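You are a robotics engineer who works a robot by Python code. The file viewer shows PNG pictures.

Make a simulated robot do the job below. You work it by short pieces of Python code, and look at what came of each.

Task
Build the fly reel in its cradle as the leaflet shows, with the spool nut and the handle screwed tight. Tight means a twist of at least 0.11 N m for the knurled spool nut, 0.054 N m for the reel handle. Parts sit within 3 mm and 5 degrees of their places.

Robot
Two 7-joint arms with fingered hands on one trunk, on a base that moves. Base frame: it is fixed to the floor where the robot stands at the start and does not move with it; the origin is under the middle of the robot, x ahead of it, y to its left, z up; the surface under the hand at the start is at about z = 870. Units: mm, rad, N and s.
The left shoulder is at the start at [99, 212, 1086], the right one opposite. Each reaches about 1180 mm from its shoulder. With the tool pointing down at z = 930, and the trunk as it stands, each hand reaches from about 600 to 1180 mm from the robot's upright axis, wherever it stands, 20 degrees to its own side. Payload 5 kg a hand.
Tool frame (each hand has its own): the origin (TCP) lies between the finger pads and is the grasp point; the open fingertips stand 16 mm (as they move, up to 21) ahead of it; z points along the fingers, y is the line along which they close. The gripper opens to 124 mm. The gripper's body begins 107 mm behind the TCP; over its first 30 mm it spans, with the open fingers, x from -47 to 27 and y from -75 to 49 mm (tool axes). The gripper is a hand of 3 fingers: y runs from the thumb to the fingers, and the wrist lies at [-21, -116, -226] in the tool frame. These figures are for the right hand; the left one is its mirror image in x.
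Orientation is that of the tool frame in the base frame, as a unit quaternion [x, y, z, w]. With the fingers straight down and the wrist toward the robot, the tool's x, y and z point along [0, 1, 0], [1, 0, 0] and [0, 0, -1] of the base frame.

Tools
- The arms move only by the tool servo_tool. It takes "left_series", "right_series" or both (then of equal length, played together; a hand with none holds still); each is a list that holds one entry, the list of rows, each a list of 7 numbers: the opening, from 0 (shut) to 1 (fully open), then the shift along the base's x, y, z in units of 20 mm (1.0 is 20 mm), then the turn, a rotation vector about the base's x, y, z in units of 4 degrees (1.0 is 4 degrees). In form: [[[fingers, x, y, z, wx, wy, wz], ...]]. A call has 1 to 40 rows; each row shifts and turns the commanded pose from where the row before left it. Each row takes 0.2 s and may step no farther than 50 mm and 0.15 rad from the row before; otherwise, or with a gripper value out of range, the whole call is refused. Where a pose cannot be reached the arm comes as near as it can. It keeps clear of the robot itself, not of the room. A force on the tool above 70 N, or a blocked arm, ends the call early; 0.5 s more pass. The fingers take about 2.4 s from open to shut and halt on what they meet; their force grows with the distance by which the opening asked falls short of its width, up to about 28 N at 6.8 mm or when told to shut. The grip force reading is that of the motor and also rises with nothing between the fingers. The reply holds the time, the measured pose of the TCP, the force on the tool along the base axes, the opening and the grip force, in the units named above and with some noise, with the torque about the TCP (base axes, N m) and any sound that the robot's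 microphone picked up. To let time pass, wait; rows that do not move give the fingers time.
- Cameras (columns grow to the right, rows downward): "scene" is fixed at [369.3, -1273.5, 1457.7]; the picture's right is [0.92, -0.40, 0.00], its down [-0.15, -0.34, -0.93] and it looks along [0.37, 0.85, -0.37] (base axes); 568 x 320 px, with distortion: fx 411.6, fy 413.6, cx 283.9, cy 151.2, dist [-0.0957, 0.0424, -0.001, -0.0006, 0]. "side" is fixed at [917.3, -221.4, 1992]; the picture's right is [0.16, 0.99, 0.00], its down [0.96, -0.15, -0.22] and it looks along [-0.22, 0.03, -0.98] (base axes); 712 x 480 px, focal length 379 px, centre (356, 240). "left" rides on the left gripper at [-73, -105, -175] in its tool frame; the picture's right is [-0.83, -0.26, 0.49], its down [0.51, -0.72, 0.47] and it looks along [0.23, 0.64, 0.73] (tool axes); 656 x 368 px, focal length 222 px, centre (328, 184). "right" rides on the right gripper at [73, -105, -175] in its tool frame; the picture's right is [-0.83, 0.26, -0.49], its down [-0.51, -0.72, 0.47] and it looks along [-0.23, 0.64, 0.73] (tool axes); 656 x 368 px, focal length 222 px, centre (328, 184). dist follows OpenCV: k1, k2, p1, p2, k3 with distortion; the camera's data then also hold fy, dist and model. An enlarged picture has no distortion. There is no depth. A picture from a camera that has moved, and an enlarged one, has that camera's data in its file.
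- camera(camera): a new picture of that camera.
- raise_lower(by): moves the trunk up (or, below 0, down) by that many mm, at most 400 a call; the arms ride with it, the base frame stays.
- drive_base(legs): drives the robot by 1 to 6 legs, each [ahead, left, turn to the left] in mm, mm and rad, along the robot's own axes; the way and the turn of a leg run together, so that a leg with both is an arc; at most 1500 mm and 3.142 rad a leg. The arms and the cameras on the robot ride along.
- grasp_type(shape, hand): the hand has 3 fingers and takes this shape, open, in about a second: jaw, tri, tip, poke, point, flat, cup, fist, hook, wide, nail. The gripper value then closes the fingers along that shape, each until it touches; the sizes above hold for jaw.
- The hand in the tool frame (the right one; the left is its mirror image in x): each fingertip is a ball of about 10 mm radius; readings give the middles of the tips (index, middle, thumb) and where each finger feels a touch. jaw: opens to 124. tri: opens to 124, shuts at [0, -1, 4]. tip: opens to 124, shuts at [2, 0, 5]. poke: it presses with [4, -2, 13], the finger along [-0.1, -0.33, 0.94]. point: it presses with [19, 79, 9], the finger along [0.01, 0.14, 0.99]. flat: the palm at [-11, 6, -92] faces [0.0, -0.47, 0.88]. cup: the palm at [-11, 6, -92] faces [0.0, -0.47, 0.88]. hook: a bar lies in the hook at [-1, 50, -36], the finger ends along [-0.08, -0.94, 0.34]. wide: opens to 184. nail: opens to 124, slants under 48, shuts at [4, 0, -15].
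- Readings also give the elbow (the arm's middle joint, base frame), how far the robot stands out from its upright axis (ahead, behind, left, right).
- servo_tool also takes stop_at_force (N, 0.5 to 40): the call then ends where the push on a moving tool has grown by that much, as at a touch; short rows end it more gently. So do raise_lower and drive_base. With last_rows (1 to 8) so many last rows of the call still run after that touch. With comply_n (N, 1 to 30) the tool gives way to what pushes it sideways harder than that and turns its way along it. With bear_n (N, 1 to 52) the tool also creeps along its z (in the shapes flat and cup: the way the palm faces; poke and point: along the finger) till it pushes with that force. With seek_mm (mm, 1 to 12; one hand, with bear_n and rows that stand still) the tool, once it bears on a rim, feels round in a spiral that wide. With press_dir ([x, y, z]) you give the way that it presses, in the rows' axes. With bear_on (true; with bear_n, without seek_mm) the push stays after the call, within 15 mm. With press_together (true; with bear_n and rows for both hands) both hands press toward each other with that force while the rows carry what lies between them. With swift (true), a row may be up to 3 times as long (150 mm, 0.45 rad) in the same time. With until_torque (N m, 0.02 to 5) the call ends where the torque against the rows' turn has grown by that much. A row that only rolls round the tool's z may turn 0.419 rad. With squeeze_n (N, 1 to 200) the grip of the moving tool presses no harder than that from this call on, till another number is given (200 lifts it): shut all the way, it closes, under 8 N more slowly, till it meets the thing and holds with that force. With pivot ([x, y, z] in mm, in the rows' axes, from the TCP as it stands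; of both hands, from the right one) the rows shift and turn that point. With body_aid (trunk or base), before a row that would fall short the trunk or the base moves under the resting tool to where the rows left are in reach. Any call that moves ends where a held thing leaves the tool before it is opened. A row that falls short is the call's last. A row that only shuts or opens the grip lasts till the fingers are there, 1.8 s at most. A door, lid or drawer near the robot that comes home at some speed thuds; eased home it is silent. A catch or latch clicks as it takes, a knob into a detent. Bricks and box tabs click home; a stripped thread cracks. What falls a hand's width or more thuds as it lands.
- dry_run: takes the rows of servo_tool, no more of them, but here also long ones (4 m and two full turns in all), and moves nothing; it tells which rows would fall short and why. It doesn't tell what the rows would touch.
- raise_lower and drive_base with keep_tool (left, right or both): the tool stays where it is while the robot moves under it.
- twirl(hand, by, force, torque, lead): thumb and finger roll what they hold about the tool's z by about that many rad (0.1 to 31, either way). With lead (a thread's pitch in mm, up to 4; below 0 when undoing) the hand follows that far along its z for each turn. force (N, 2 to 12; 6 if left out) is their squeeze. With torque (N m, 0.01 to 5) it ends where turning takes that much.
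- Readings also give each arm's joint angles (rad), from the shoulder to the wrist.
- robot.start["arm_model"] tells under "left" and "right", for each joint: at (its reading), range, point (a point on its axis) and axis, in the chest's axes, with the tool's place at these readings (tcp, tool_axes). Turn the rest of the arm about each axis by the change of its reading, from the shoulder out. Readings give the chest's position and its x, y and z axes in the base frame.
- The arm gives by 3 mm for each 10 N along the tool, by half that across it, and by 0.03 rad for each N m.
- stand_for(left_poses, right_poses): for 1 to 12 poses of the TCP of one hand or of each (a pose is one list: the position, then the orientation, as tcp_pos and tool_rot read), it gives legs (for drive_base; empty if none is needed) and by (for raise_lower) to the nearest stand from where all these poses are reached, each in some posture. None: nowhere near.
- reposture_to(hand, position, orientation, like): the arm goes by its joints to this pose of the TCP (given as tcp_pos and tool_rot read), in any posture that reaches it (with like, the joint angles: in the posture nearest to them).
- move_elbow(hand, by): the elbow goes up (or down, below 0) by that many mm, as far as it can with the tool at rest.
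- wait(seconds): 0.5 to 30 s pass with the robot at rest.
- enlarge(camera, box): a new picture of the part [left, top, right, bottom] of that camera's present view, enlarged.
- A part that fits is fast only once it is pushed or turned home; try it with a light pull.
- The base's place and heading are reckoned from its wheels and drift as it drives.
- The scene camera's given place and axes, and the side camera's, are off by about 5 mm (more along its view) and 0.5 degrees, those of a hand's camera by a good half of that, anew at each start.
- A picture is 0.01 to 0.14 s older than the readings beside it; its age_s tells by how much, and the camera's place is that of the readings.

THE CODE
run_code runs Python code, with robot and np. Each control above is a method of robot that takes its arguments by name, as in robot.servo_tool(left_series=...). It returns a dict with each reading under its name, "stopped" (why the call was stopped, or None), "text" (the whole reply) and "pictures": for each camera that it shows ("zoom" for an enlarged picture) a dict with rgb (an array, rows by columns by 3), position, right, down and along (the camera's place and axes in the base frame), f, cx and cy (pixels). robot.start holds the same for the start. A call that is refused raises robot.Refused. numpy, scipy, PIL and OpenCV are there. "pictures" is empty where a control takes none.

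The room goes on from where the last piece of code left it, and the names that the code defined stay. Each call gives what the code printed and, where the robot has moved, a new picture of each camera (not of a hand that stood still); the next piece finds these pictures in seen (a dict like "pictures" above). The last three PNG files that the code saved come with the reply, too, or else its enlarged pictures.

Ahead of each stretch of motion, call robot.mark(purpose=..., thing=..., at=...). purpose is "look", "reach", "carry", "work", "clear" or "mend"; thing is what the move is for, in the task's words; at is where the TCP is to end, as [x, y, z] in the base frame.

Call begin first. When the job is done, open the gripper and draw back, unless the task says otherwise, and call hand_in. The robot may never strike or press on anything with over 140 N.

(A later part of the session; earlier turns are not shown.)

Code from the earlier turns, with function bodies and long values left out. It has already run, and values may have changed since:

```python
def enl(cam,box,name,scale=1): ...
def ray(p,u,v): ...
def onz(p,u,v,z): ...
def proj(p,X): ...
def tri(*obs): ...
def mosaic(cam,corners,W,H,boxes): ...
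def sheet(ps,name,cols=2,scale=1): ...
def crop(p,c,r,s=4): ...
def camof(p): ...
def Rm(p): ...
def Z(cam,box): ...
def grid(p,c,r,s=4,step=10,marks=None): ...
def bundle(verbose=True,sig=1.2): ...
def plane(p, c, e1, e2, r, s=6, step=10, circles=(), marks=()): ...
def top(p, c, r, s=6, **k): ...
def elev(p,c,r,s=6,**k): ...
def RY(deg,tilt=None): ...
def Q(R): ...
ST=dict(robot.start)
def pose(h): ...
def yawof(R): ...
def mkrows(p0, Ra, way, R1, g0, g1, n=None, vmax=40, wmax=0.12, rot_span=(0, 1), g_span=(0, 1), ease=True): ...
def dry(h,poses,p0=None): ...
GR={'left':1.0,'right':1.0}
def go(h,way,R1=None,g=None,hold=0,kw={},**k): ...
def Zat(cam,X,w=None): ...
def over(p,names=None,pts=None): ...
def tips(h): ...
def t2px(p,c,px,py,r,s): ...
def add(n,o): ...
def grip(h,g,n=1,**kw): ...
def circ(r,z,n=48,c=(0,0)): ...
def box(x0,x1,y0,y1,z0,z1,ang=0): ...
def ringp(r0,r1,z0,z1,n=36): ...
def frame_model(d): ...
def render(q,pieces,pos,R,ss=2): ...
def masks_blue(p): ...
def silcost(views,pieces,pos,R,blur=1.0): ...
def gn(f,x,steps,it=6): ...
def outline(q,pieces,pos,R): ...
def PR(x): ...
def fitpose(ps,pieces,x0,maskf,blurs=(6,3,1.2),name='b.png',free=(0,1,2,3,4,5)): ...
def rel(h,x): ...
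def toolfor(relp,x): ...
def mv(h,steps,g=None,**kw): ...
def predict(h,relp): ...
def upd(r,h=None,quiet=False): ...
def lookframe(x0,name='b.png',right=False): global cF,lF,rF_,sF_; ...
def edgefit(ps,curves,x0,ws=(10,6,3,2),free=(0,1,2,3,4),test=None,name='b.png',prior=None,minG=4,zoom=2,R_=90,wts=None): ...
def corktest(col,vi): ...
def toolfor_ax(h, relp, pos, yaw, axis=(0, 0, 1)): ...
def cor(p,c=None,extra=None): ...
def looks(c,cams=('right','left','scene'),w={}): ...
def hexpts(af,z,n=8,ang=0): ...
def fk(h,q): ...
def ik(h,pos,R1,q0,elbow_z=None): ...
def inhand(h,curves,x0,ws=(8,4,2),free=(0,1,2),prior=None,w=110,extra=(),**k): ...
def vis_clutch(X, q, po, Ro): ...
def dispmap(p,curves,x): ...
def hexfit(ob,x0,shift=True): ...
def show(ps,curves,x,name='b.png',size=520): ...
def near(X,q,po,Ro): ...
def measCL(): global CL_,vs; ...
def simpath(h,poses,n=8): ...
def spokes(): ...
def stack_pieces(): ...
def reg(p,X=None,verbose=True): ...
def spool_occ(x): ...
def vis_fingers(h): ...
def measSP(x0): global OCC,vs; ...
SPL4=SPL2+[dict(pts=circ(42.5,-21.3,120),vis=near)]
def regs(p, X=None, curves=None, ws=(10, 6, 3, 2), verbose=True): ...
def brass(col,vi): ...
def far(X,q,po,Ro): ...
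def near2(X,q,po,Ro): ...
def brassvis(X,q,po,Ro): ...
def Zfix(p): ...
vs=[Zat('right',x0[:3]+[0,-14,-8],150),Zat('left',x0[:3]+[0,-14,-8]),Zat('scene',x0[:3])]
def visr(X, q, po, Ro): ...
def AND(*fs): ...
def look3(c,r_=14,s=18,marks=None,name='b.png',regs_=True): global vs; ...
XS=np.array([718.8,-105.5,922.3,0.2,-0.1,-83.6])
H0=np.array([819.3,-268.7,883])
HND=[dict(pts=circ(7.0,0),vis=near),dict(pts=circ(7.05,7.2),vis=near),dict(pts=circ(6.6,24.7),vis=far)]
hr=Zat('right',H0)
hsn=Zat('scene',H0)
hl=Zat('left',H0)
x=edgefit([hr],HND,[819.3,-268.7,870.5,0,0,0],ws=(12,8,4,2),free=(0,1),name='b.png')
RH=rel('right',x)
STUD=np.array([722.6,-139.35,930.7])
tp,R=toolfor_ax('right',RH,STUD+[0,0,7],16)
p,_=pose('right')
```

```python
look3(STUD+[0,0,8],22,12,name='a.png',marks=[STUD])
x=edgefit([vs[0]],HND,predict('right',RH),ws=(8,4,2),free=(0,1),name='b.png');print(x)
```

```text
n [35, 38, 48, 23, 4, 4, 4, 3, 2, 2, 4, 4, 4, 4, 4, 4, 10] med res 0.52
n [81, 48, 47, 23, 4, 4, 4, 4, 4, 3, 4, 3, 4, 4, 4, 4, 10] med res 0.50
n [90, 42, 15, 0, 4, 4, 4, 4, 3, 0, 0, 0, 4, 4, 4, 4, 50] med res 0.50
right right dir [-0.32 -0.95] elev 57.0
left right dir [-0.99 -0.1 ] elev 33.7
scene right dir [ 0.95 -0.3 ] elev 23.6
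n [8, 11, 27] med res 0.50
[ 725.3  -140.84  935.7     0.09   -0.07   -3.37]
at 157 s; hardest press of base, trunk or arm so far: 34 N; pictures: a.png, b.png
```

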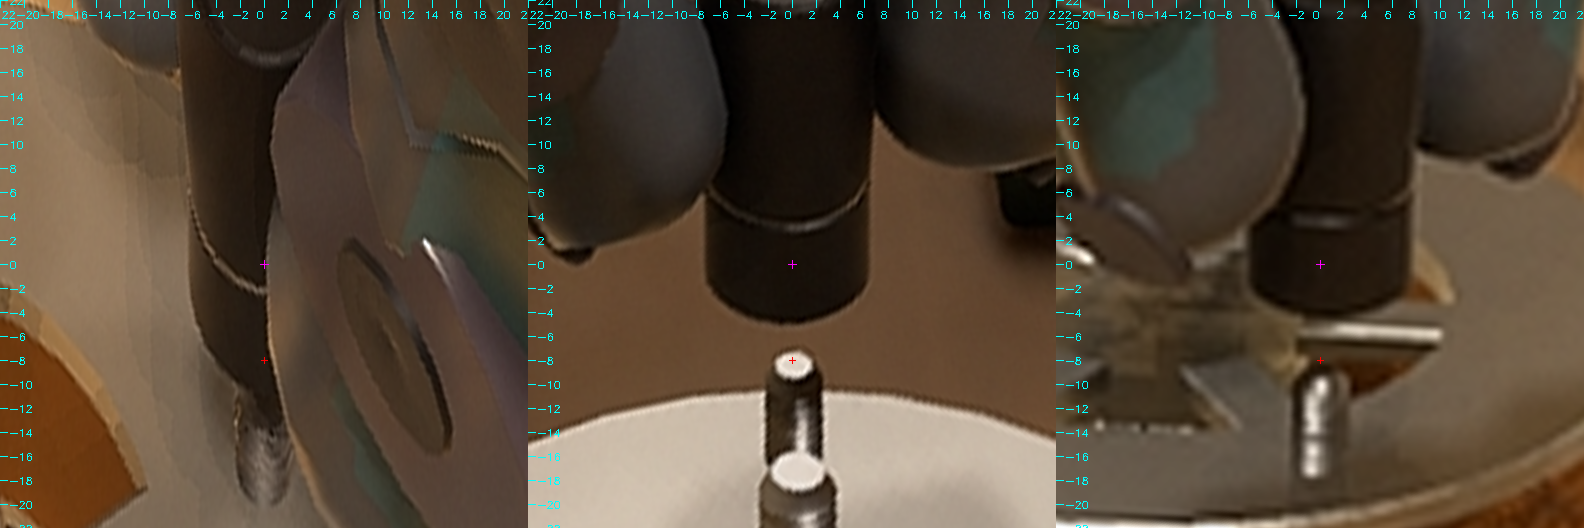

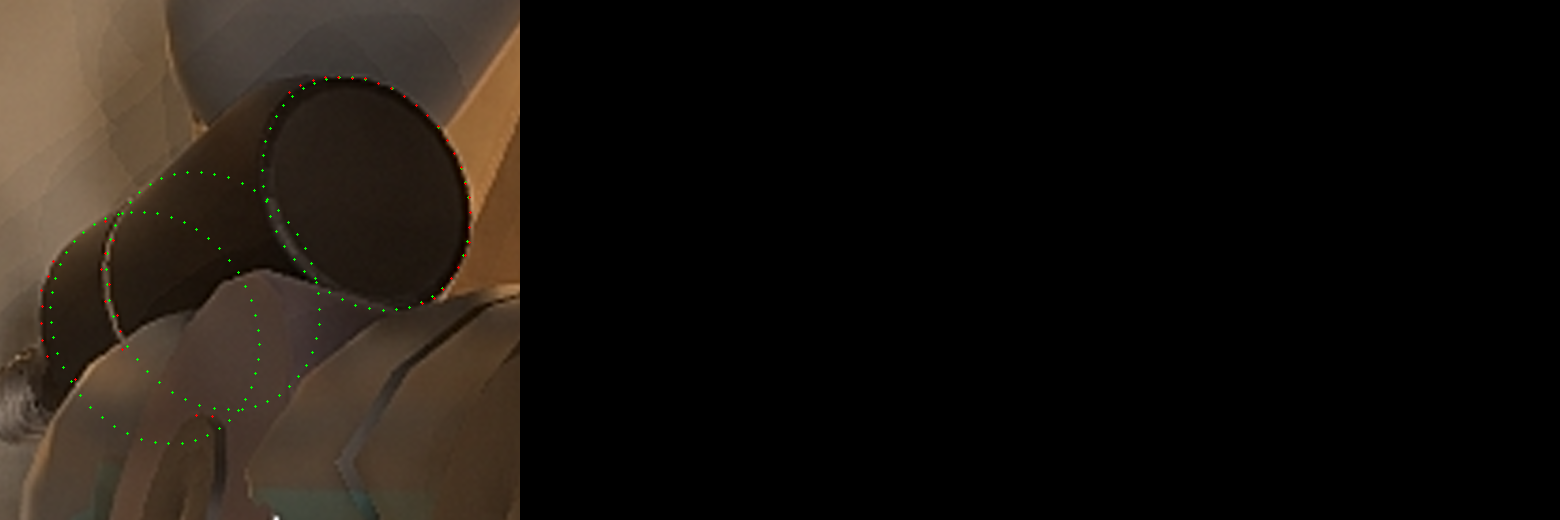

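```python
r=mv('right',[[-0.4,0.7,-2.5],[-0.2,0.3,-2.5],[0,0,0]])
look3(STUD+[0,0,3],16,16,name='a.png',marks=[STUD])
```

```text
right t 157.2 pos [ 724.3 -140.1  953.9] yaw 16.3 z-axis [-0.002, 0.001, -1.0] F [0.2, 0.1, -0.4] M [0.01, -0.02, 0.03] gap 11.0 gf 6.6
   tips [[2.1, 14.1, 4.7], [-12.6, -4.6, -70.0], [0.0, -16.8, 2.2]] q [-0.236, 2.316, 0.916, 2.079, 1.365, -0.866, 1.045]
   stopped: None | ['right_touch: [[3.0, 6.2, 5.6], -, [1.2, -8.6, 2.7]]', "right joints allow a turn about the tool's z of: [1.396, -2.443]", 'hardest press of base, trunk or arm so far: 34 N']
   elbows [473.6, 503.2, 1067.5] [376.5, -544.9, 1296.1]
n [30, 37, 47, 23, 4, 4, 4, 3, 2, 1, 4, 4, 4, 4, 4, 4, 11] med res 0.51
n [85, 58, 47, 23, 4, 4, 4, 4, 4, 4, 4, 4, 4, 4, 4, 4, 12] med res 0.52
n [87, 35, 6, 0, 4, 4, 2, 2, 0, 0, 0, 0, 1, 4, 4, 4, 50] med res 0.51
right right dir [-0.32 -0.95] elev 56.8
left right dir [-0.99 -0.1 ] elev 34.2
scene right dir [ 0.95 -0.3 ] elev 23.8
at 157 s; hardest press of base, trunk or arm so far: 34 N; pictures: scene, right, side, a.png
```

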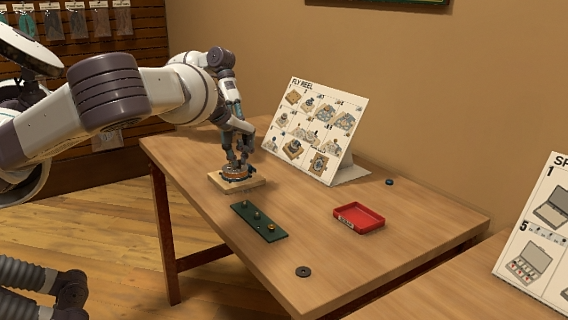

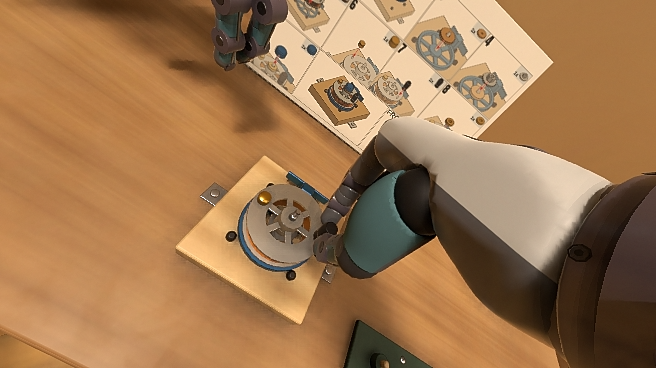

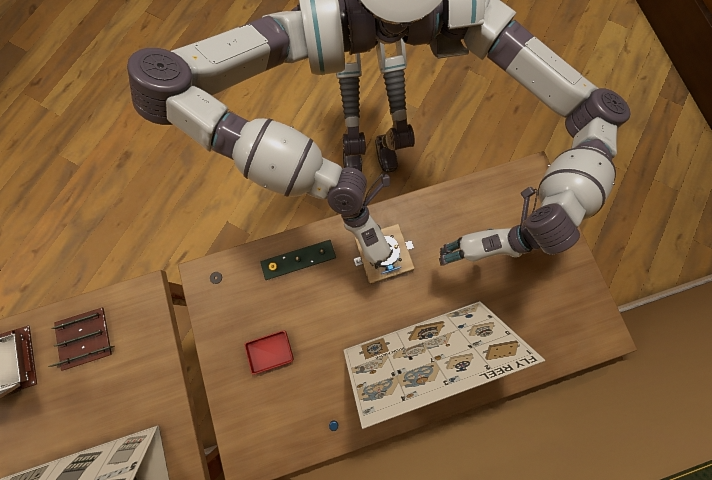

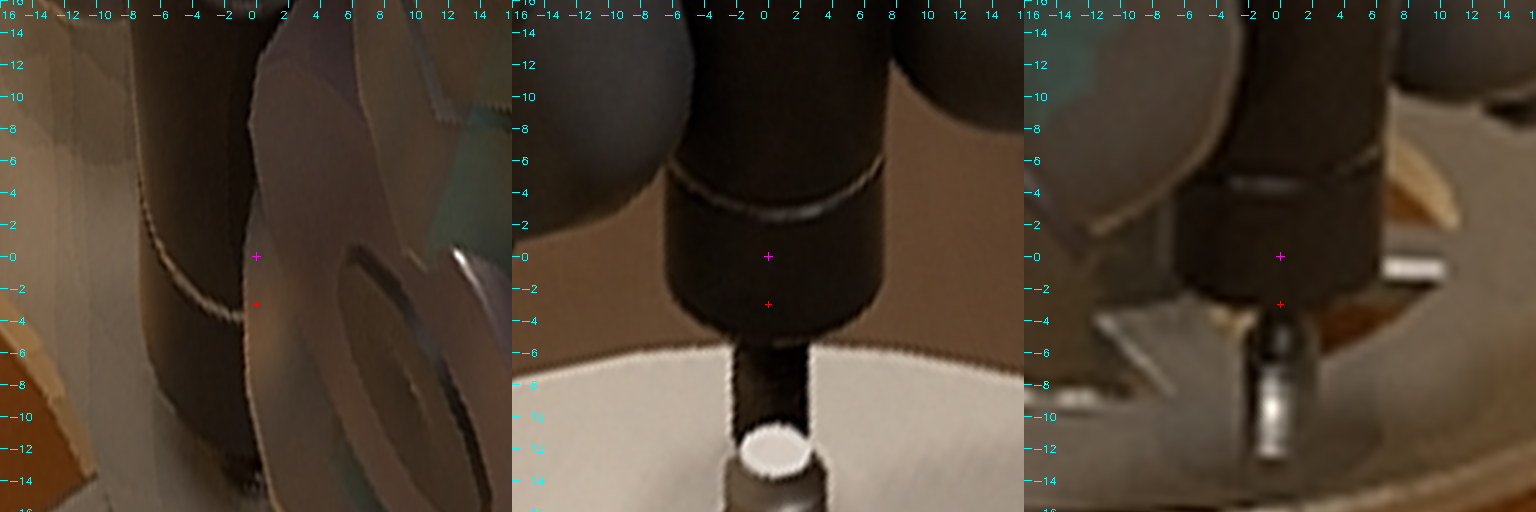

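```python
r=mv('right',[[0.1,-0.1,-1.0]]*2+[[0,0,-0.8]]*8,stop_at_force=2.0)
look3(STUD+[0,0,-1],16,16,name='a.png',marks=[STUD])
```

```text
right t 159.7 pos [ 725.3 -139.8  945.2] yaw 16.3 z-axis [-0.002, 0.001, -1.0] F [0.5, -0.3, 0.1] M [-0.01, -0.03, 0.0] gap 11.0 gf 6.8
   tips [[2.1, 14.1, 4.7], [-12.6, -4.6, -70.0], [0.0, -16.8, 2.2]] q [-0.25, 2.313, 0.922, 2.08, 1.346, -0.866, 1.052]
   stopped: None | ['right_touch: [[2.2, 5.5, 4.4], -, [1.3, -8.7, 4.0]]', "right joints allow a turn about the tool's z of: [1.396, -2.618]", 'hardest press of base, trunk or arm so far: 34 N']
   elbows [474.6, 508.2, 1067.5] [378.2, -543.2, 1288.2]
n [27, 36, 36, 22, 4, 4, 3, 3, 0, 0, 1, 4, 4, 4, 4, 4, 10] med res 0.54
n [86, 55, 47, 23, 4, 4, 4, 4, 4, 4, 2, 2, 4, 4, 4, 4, 14] med res 0.57
n [84, 22, 7, 0, 2, 1, 2, 0, 0, 0, 0, 0, 0, 0, 0, 1, 50] med res 0.61
right right dir [-0.33 -0.94] elev 56.0
left right dir [-0.99 -0.1 ] elev 34.7
scene right dir [ 0.95 -0.3 ] elev 23.9
at 160 s; hardest press of base, trunk or arm so far: 34 N; pictures: scene, right, side, a.png
```

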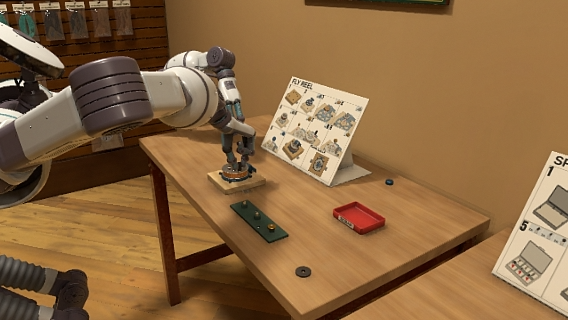

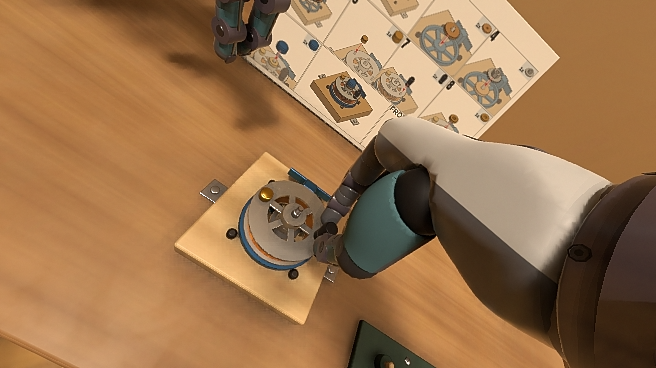

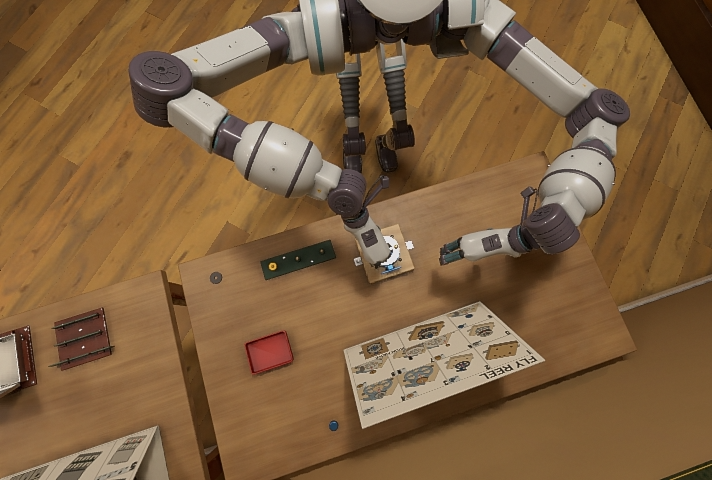

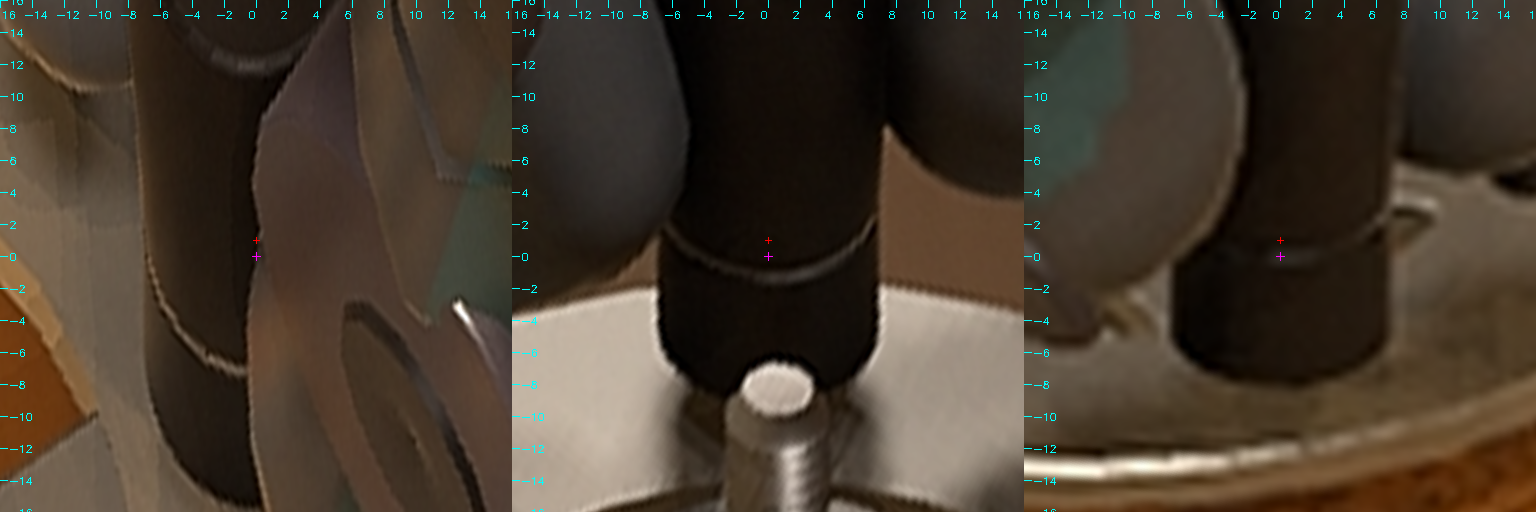

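```python
r=mv('right',[[0,0,-0.5]]*7,stop_at_force=1.8)
look3(STUD+[0,0,-1],16,16,name='a.png',marks=[STUD])
```

```text
right t 161.3 pos [ 725.2 -140.1  944.8] yaw 16.3 z-axis [-0.002, 0.001, -1.0] F [1.7, -0.1, 1.6] M [0.01, -0.01, 0.0] gap 11.0 gf 6.3
   tips [[2.1, 14.1, 4.7], [-12.6, -4.6, -70.0], [0.0, -16.8, 2.2]] q [-0.25, 2.313, 0.92, 2.08, 1.346, -0.866, 1.054]
   stopped: stopped in row 6 (right hand): the force on the tool changed by as much as was asked; the commanded pose now lies on the row's line, as far along as the tool got | ['right_touch: [[2.1, 6.1, 5.2], -, [1.3, -9.2, 3.7]]', "right joints allow a turn about the tool's z of: [1.396, -2.618]", 'hardest press of base, trunk or arm so far: 34 N', "stopped in row 6 (right hand): the force on the tool changed by as much as was asked; the commanded pose now lies on the row's line, as far along as the tool got"]
   elbows [474.6, 508.2, 1067.5] [378.5, -544.0, 1288.6]
n [27, 36, 40, 24, 4, 4, 4, 3, 0, 0, 1, 4, 4, 4, 4, 4, 10] med res 0.89
n [86, 56, 48, 23, 4, 4, 4, 4, 4, 4, 2, 2, 4, 4, 4, 4, 14] med res 0.95
n [84, 23, 7, 0, 2, 3, 1, 0, 0, 0, 0, 0, 0, 0, 0, 1, 50] med res 0.54
right right dir [-0.33 -0.94] elev 55.9
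left right dir [-0.99 -0.1 ] elev 34.7
scene right dir [ 0.95 -0.3 ] elev 23.9
at 161 s; hardest press of base, trunk or arm so far: 34 N; pictures: scene, side, a.png
```

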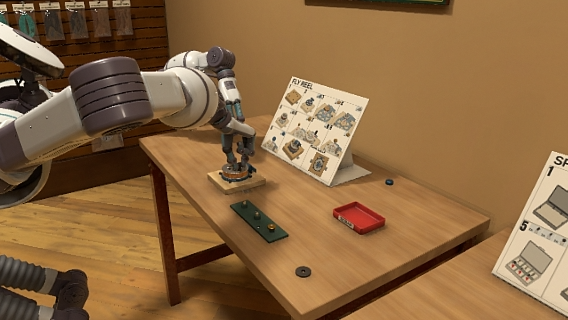

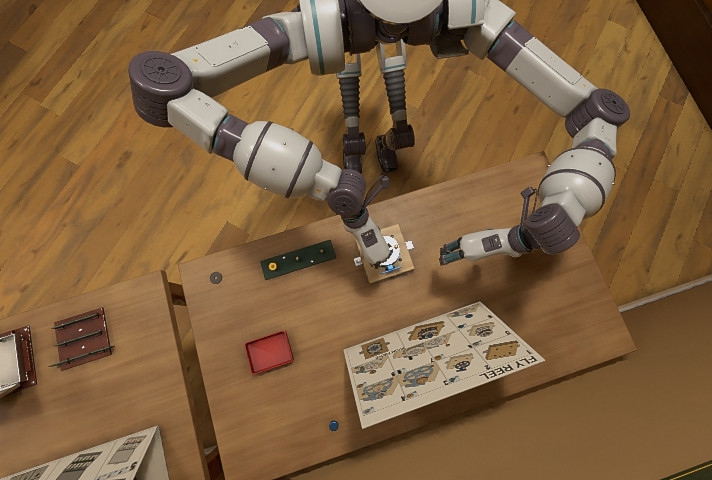

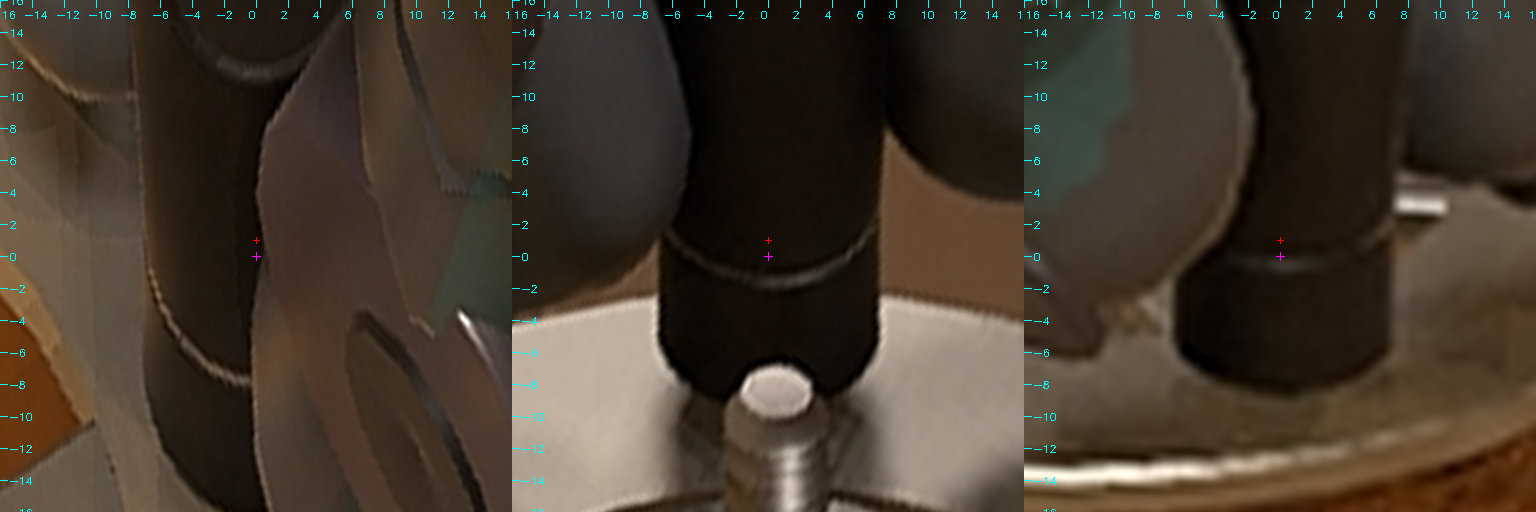

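```python
p,_=pose('right')
robot.mark(purpose='work',thing='reel handle',at=(p-[0,0,2]).tolist())
r=upd(robot.twirl(hand='right',by=8.0,force=6,torque=0.08,lead=0.8),'right')
look3(STUD+[0,0,-1],16,16,name='a.png',marks=[STUD])
```

```text
right t 229.5 pos [ 726.  -138.5  945.7] yaw 36.3 z-axis [0.004, -0.002, -1.0] F [-0.3, 0.8, -0.1] M [-0.02, 0.01, 0.05] gap 31.7 gf 0.0
   tips [[1.1, 26.3, 4.4], [-11.9, -3.8, -57.0], [-0.2, -26.9, 3.9]] q [-0.26, 2.279, 0.911, 2.018, 1.602, -0.705, 0.506]
   stopped: it turns too hard, or the strokes slip, at about 0.01 N m | ['hardest press of base, trunk or arm so far: 34 N', 'fingers rolled: 7.784', 'strokes: 12', 'stopped: it turns too hard, or the strokes slip, at about 0.01 N m']
   elbows [479.5, 505.4, 1062.9] [372.2, -553.4, 1273.1]
n [40, 25, 22, 9, 0, 2, 0, 0, 0, 0, 0, 0, 0, 4, 1, 0, 19] med res 0.50
n [74, 57, 47, 23, 4, 3, 1, 4, 2, 4, 1, 3, 4, 2, 4, 3, 12] med res 0.76
n [87, 22, 14, 4, 0, 0, 4, 4, 2, 2, 0, 0, 0, 0, 0, 0, 50] med res 0.74
right right dir [ 0.01 -1.  ] elev 56.1
left right dir [-1.  -0.1] elev 34.9
scene right dir [ 0.95 -0.3 ] elev 23.9
at 229 s; hardest press of base, trunk or arm so far: 34 N; pictures: scene, right, side, a.png
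```

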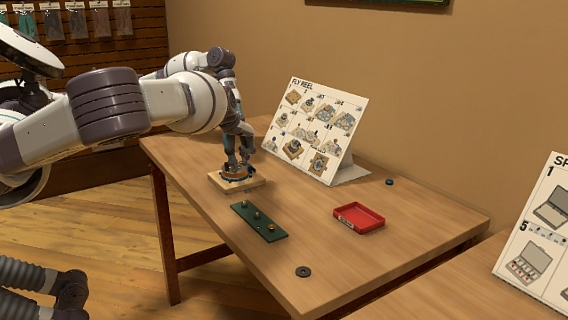

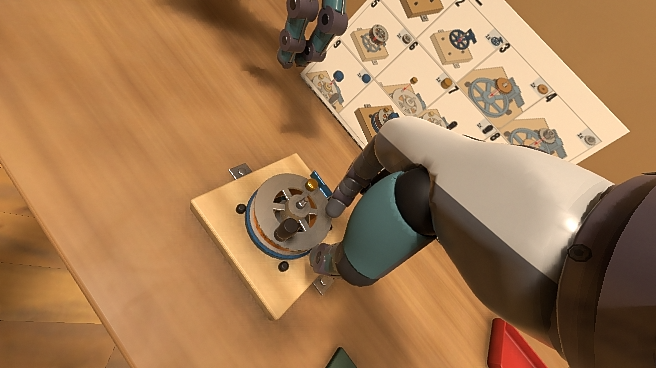

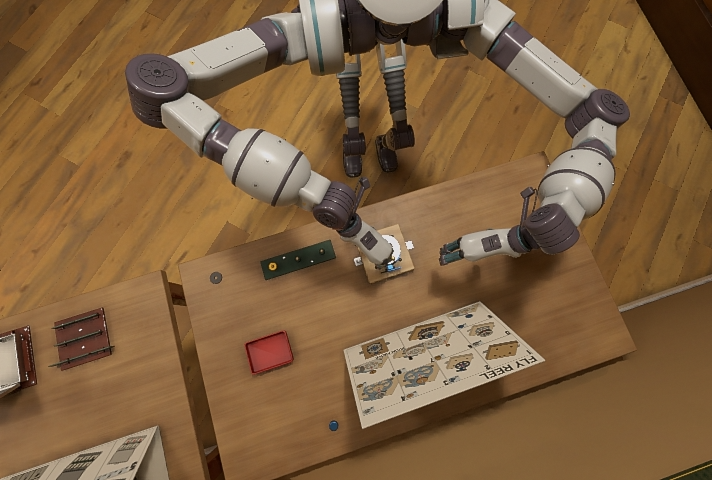

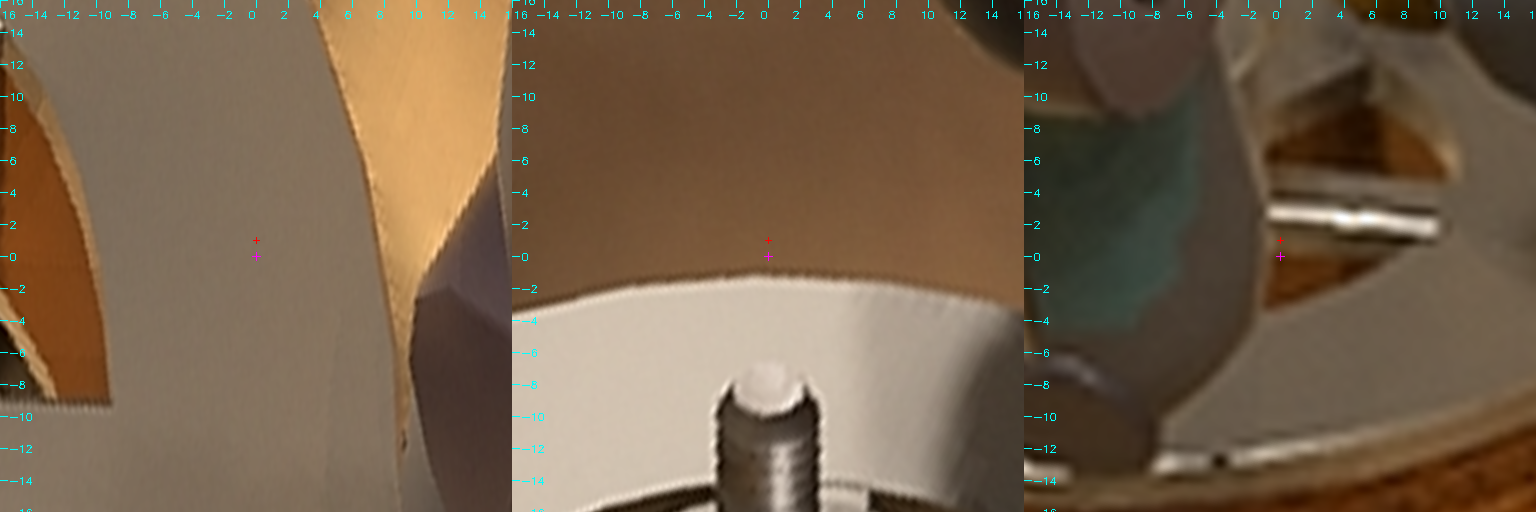

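```python
print(r['text'])
c=XS[:3]
sv=[Zat('left',c+[0,0,5],130),Zat('scene',c+[0,0,5],60),Zat('side',c,70),Zat('right',c,160)]
sheet(sv,'b.png')
for y0 in (-150,):
    x0=XS.copy();x0[5]=y0
    x=edgefit([sv[0],sv[1],sv[3]],SPL4,x0,ws=(12,8,4,2),free=(0,1,2,3,4,5),name='c.png');print(x,XS)
```

```text
clock: 229.5
left_tcp_pos: [770.2, 105.8, 989.7]
left_tool_rot: [0.999, 0.04, 0.0, 0.001]
left_ft_force: [0.6, 0.1, 0.0]
left_moment: [0.01, -0.01, -0.02]
left_finger_gap: 101.1
left_finger_force: 0.1
left_shape: tri
left_fingertips: [[-11.8, 59.5, 4.8], [13.4, 58.8, 4.5], [0.6, -60.8, 4.2]]
left_joint angles: [2.115, 0.733, -1.166, 1.592, 1.895, -1.391, -0.621]
left_elbow: [479.5, 505.4, 1062.9]
right_tcp_pos: [726.0, -138.5, 945.7]
right_tool_rot: [0.452, 0.892, 0.0, 0.002]
right_ft_force: [-0.3, 0.8, -0.1]
right_moment: [-0.02, 0.01, 0.05]
right_finger_gap: 31.7
right_finger_force: 0.0
right_shape: tip
right_fingertips: [[1.1, 26.3, 4.4], [-11.9, -3.8, -57.0], [-0.2, -26.9, 3.9]]
right_joint angles: [-0.26, 2.279, 0.911, 2.018, 1.602, -0.705, 0.506]
right_elbow: [372.2, -553.4, 1273.1]
trunk travel left (down, up): [-275.0, 288.0]
robot x, y, heading: [0.1, -1.8, 0.0]
stands out: [840.0, 297.0, 600.0, 650.0]
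chest position: [83.7, -1.6, 1096.1]
chest axes: [[0.8069, 0.0001, -0.5907], [0.0001, 1.0, 0.0003], [0.5907, -0.0003, 0.8069]]
hardest press of base, trunk or arm so far: 34 N
fingers rolled: 7.784
strokes: 12
stopped: it turns too hard, or the strokes slip, at about 0.01 N m
n [82, 44, 31, 14, 4, 4, 0, 4, 2, 4, 3, 4, 4, 3, 4, 3, 44, 94, 33, 23, 2, 3, 4, 1, 1, 4, 4, 4, 4, 0, 0, 1, 1, 50, 108, 49, 48, 24, 3, 0, 4, 4, 4, 3, 2, 3, 4, 4, 4, 4, 26] med res 0.90
[ 717.35 -102.17  921.43    0.05   -0.41 -150.27] [ 718.8 -105.5  922.3    0.2   -0.1  -83.6]
at 229 s; hardest press of base, trunk or arm so far: 34 N; pictures: b.png, c.png
```

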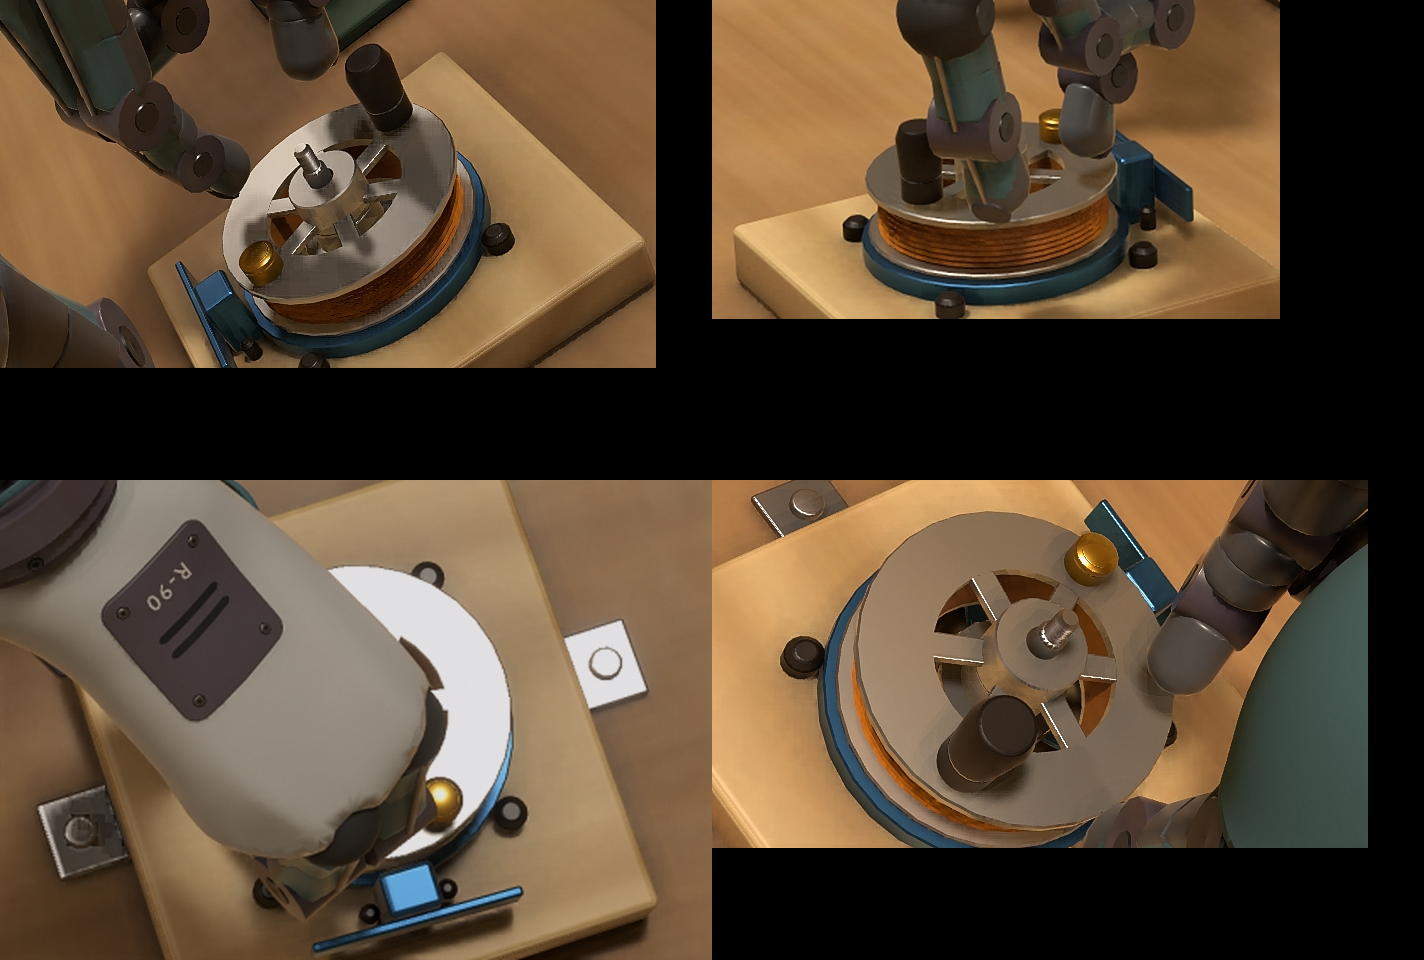

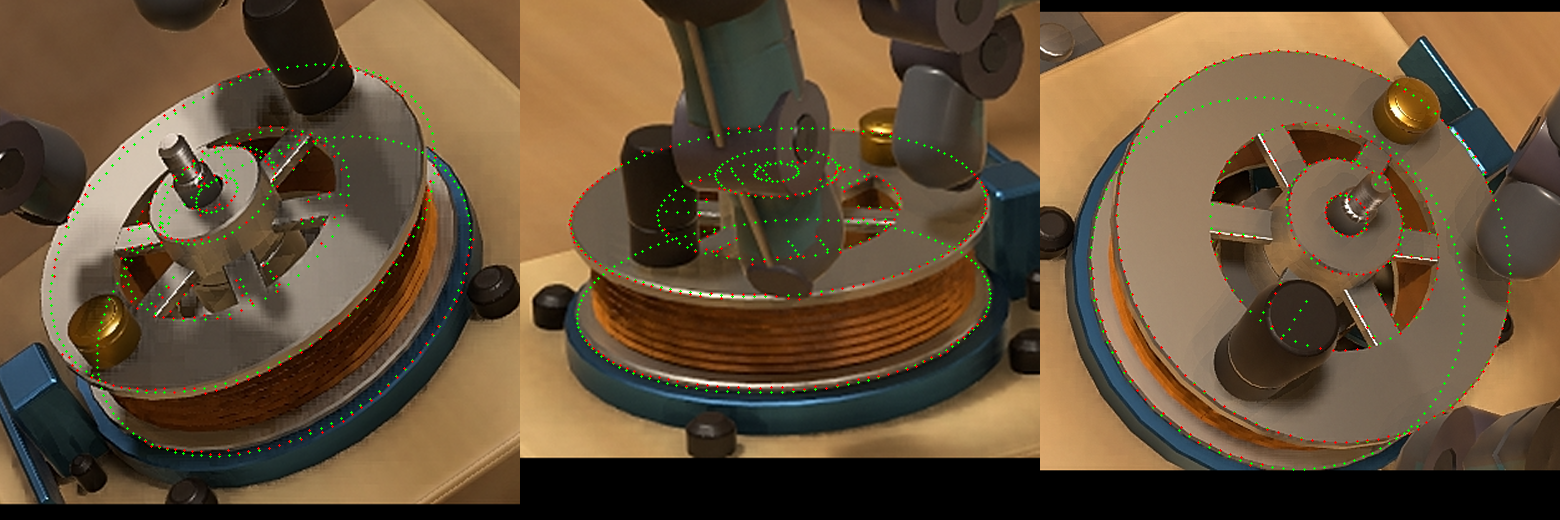

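```python
x0=XS.copy();x0[5]=-150.3;x0[1]=-103
for v in sv: v.pop('extra',None)
x=edgefit([sv[1],sv[2],sv[3]],SPL4,x0,ws=(8,4,2),free=(0,1,2,3,4,5),name=None);print(x)
XS=x.copy()
def onspool(r_,dyaw=0,z=0):
    po,Ro=PR(XS);a=np.radians(dyaw);return po+Ro@np.array([r_*np.cos(a),r_*np.sin(a),z])
hp=onspool(34.05);print(hp)
look3(hp+[0,0,6],16,16,name='a.png',marks=[hp])
Rl=pose('left')[1];pt=np.array([-19,79,9.])
def ltcp(head,z,r_=34,R=None):
    R=Rl if R is None else R
    a=np.radians(head);return np.array([XS[0]+r_*np.cos(a),XS[1]+r_*np.sin(a),z])-R@pt
simpath('left',[(ltcp(0,960),Rl),(ltcp(0,924),Rl),(ltcp(73,922),Rl)])
```

```text
n [96, 33, 24, 2, 3, 4, 1, 1, 4, 4, 4, 4, 0, 0, 1, 1, 50, 71, 24, 0, 0, 0, 0, 0, 0, 0, 0, 1, 2, 2, 3, 1, 0, 0, 108, 49, 48, 24, 3, 0, 4, 4, 4, 3, 2, 3, 4, 4, 4, 4, 26] med res 0.75
[ 717.45 -102.14  921.26    0.06   -0.55 -150.41]
[ 687.84 -118.95  920.95]
n [42, 24, 24, 12, 3, 0, 4, 4, 4, 3, 0, 0, 0, 0, 0, 4, 29] med res 0.57
n [67, 49, 48, 22, 4, 4, 2, 4, 3, 4, 4, 4, 4, 4, 4, 4, 10] med res 0.72
n [87, 21, 11, 3, 0, 0, 0, 0, 4, 4, 4, 2, 0, 0, 0, 0, 50] med res 0.74
right right dir [ 0.23 -0.97] elev 63.7
left right dir [-1.  0.] elev 37.0
scene right dir [ 0.96 -0.27] elev 23.9
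[764. -22. 969.] q [ 2.12  0.56 -1.22  1.59  1.8  -1.3  -0.47] elbow [ 523.  435. 1063.] err 0.0
[764. -22. 933.] q [ 2.08  0.57 -1.24  1.61  1.77 -1.26 -0.49] elbow [ 520.  439. 1045.] err 0.0
[740.  11. 931.] q [ 2.07  0.65 -1.23  1.7   1.78 -1.26 -0.48] elbow [ 499.  473. 1042.] err 0.0
at 229 s; hardest press of base, trunk or arm so far: 34 N; pictures: a.png
```

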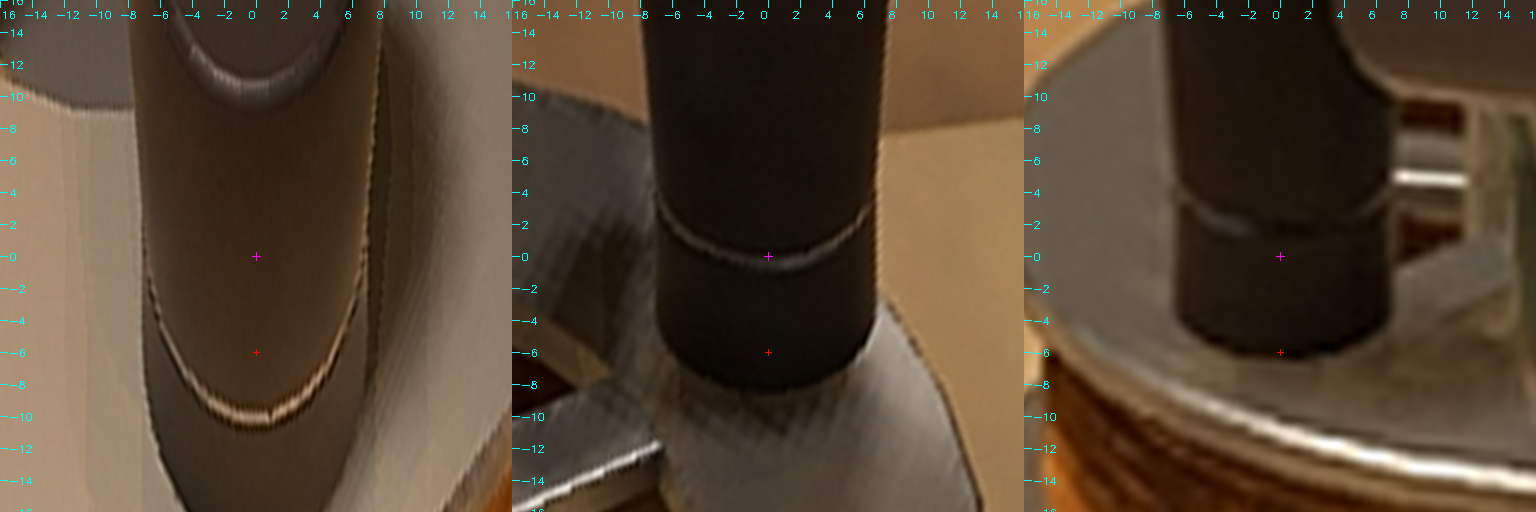

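```python
def go2(wl,Rl1,gl,wr,Rr1,gr,n,hold=0,kl={},kr={},kw={}):
    pl,Rl0=pose('left');pr,Rr0=pose('right')
    a=mkrows(pl,Rl0,wl,Rl0 if Rl1 is None else Rl1,GR['left'],gl,n=n,**kl)+[[gl,0,0,0,0,0,0]]*hold
    b=mkrows(pr,Rr0,wr,Rr0 if Rr1 is None else Rr1,GR['right'],gr,n=n,**kr)+[[gr,0,0,0,0,0,0]]*hold
    GR['left']=gl;GR['right']=gr
    return upd(robot.servo_tool(left_series=[a],right_series=[b],**kw))
robot.mark(purpose='mend',thing='spool',at=ltcp(2,924).tolist())
r=upd(robot.grasp_type(shape='point',hand='left'),'left');GR['left']=1.0;GR['right']=31.7/124
pl,_=pose('left');pr,_=pose('right')
r=go2([pl+[0,-30,0],ltcp(2,990),ltcp(2,940)],None,1.0,[pr+[0,0,35],[724,-172,978]],RY(12),0.26,n=9,hold=1,kr=dict(rot_span=(0.1,0.9)))
print(tips('left'))
```

```text
left t 231.1 pos [769.4 105.4 988.1] yaw -85.4 z-axis [0.0, -0.002, -1.0] F [0.8, -0.3, 0.5] M [0.03, -0.01, 0.04] gap 0.0 gf 0.0
   tips [[-19.9, 82.7, -1.9], [14.0, -9.2, -65.6], [-24.4, 40.7, -33.8]] q [2.115, 0.733, -1.166, 1.592, 1.894, -1.391, -0.621]
   stopped: None | ['hardest press of base, trunk or arm so far: 34 N']
   elbows [479.5, 505.4, 1062.9] [374.0, -555.3, 1274.5]
left t 233.4 pos [763.5 -21.7 949.8] yaw -85.4 z-axis [0.0, -0.002, -1.0] F [0.0, -0.7, 0.3] M [0.01, 0.02, -0.04] gap 0.0 gf 0.1
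   tips [[-18.7, 77.5, 0.6], [14.6, -8.6, -69.0], [-23.0, 36.8, -33.3]] q [2.094, 0.559, -1.227, 1.599, 1.782, -1.279, -0.48]
right t 233.4 pos [ 722.7 -172.8  978. ] yaw 11.9 z-axis [-0.003, -0.0, -1.0] F [0.2, 0.0, -0.3] M [-0.04, 0.01, 0.01] gap 31.7 gf 0.1
   tips [[1.1, 26.3, 4.4], [-11.9, -3.8, -57.0], [-0.2, -26.9, 3.9]] q [-0.143, 2.285, 0.86, 2.077, 1.419, -0.892, 1.042]
   stopped: None | ["left joints allow a turn about the tool's z of: [2.443, -3.84]", "right joints allow a turn about the tool's z of: [1.745, -2.793]", 'hardest press of base, trunk or arm so far: 34 N']
   elbows [523.4, 435.6, 1051.8] [349.4, -559.6, 1308.6]
[array([ 751.06, -100.45,  949.36]), array([ 777.36,  -11.82, 1018.78]), array([743.51, -60.15, 983.18])]
at 233 s; hardest press of base, trunk or arm so far: 34 N; pictures: scene, right, left, side
```

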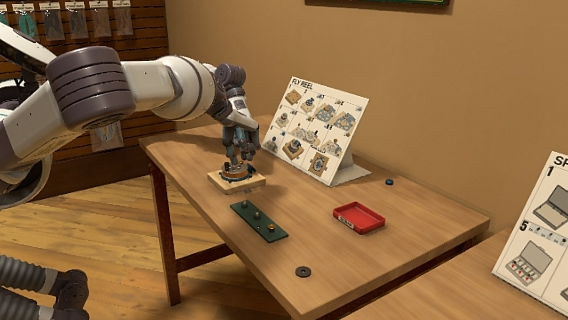

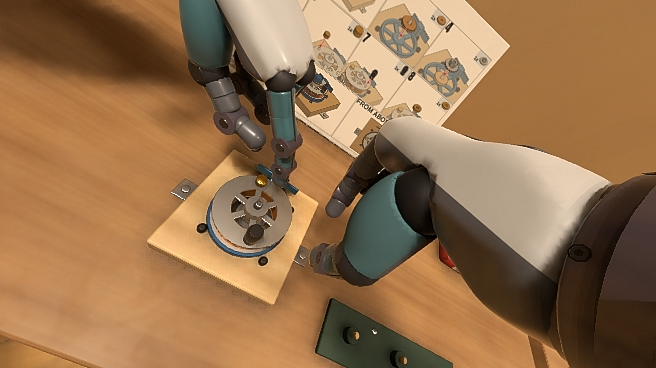

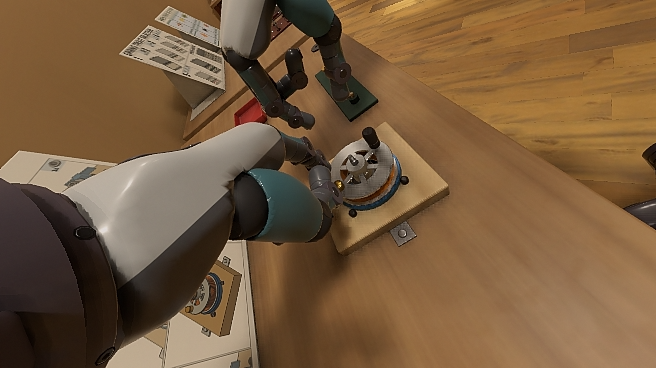

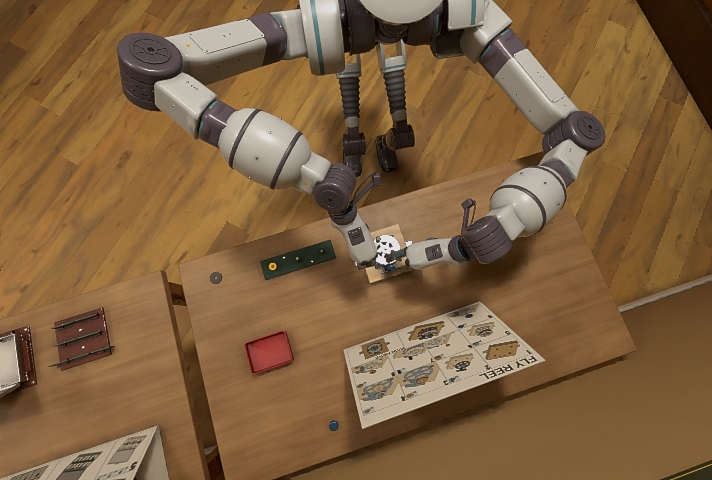

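```python
c=np.array([751,-100.5,935.])
look3(c,34,7.5,name='a.png',marks=[tips('left')[0],onspool(34,180,8.5)])
sheet(vs,'b.png')
```

```text
n [81, 47, 48, 24, 4, 2, 4, 4, 4, 4, 3, 4, 4, 4, 4, 4, 0] med res 0.52
n [68, 57, 48, 23, 4, 4, 2, 3, 3, 4, 4, 4, 4, 4, 4, 4, 3] med res 0.80
n [101, 34, 24, 9, 3, 4, 4, 4, 4, 4, 4, 4, 1, 3, 2, 1, 50] med res 0.71
right right dir [ 0.15 -0.99] elev 55.9
left right dir [-0.93 -0.36] elev 45.6
scene right dir [ 0.95 -0.31] elev 22.9
at 233 s; hardest press of base, trunk or arm so far: 34 N; pictures: a.png, b.png
```

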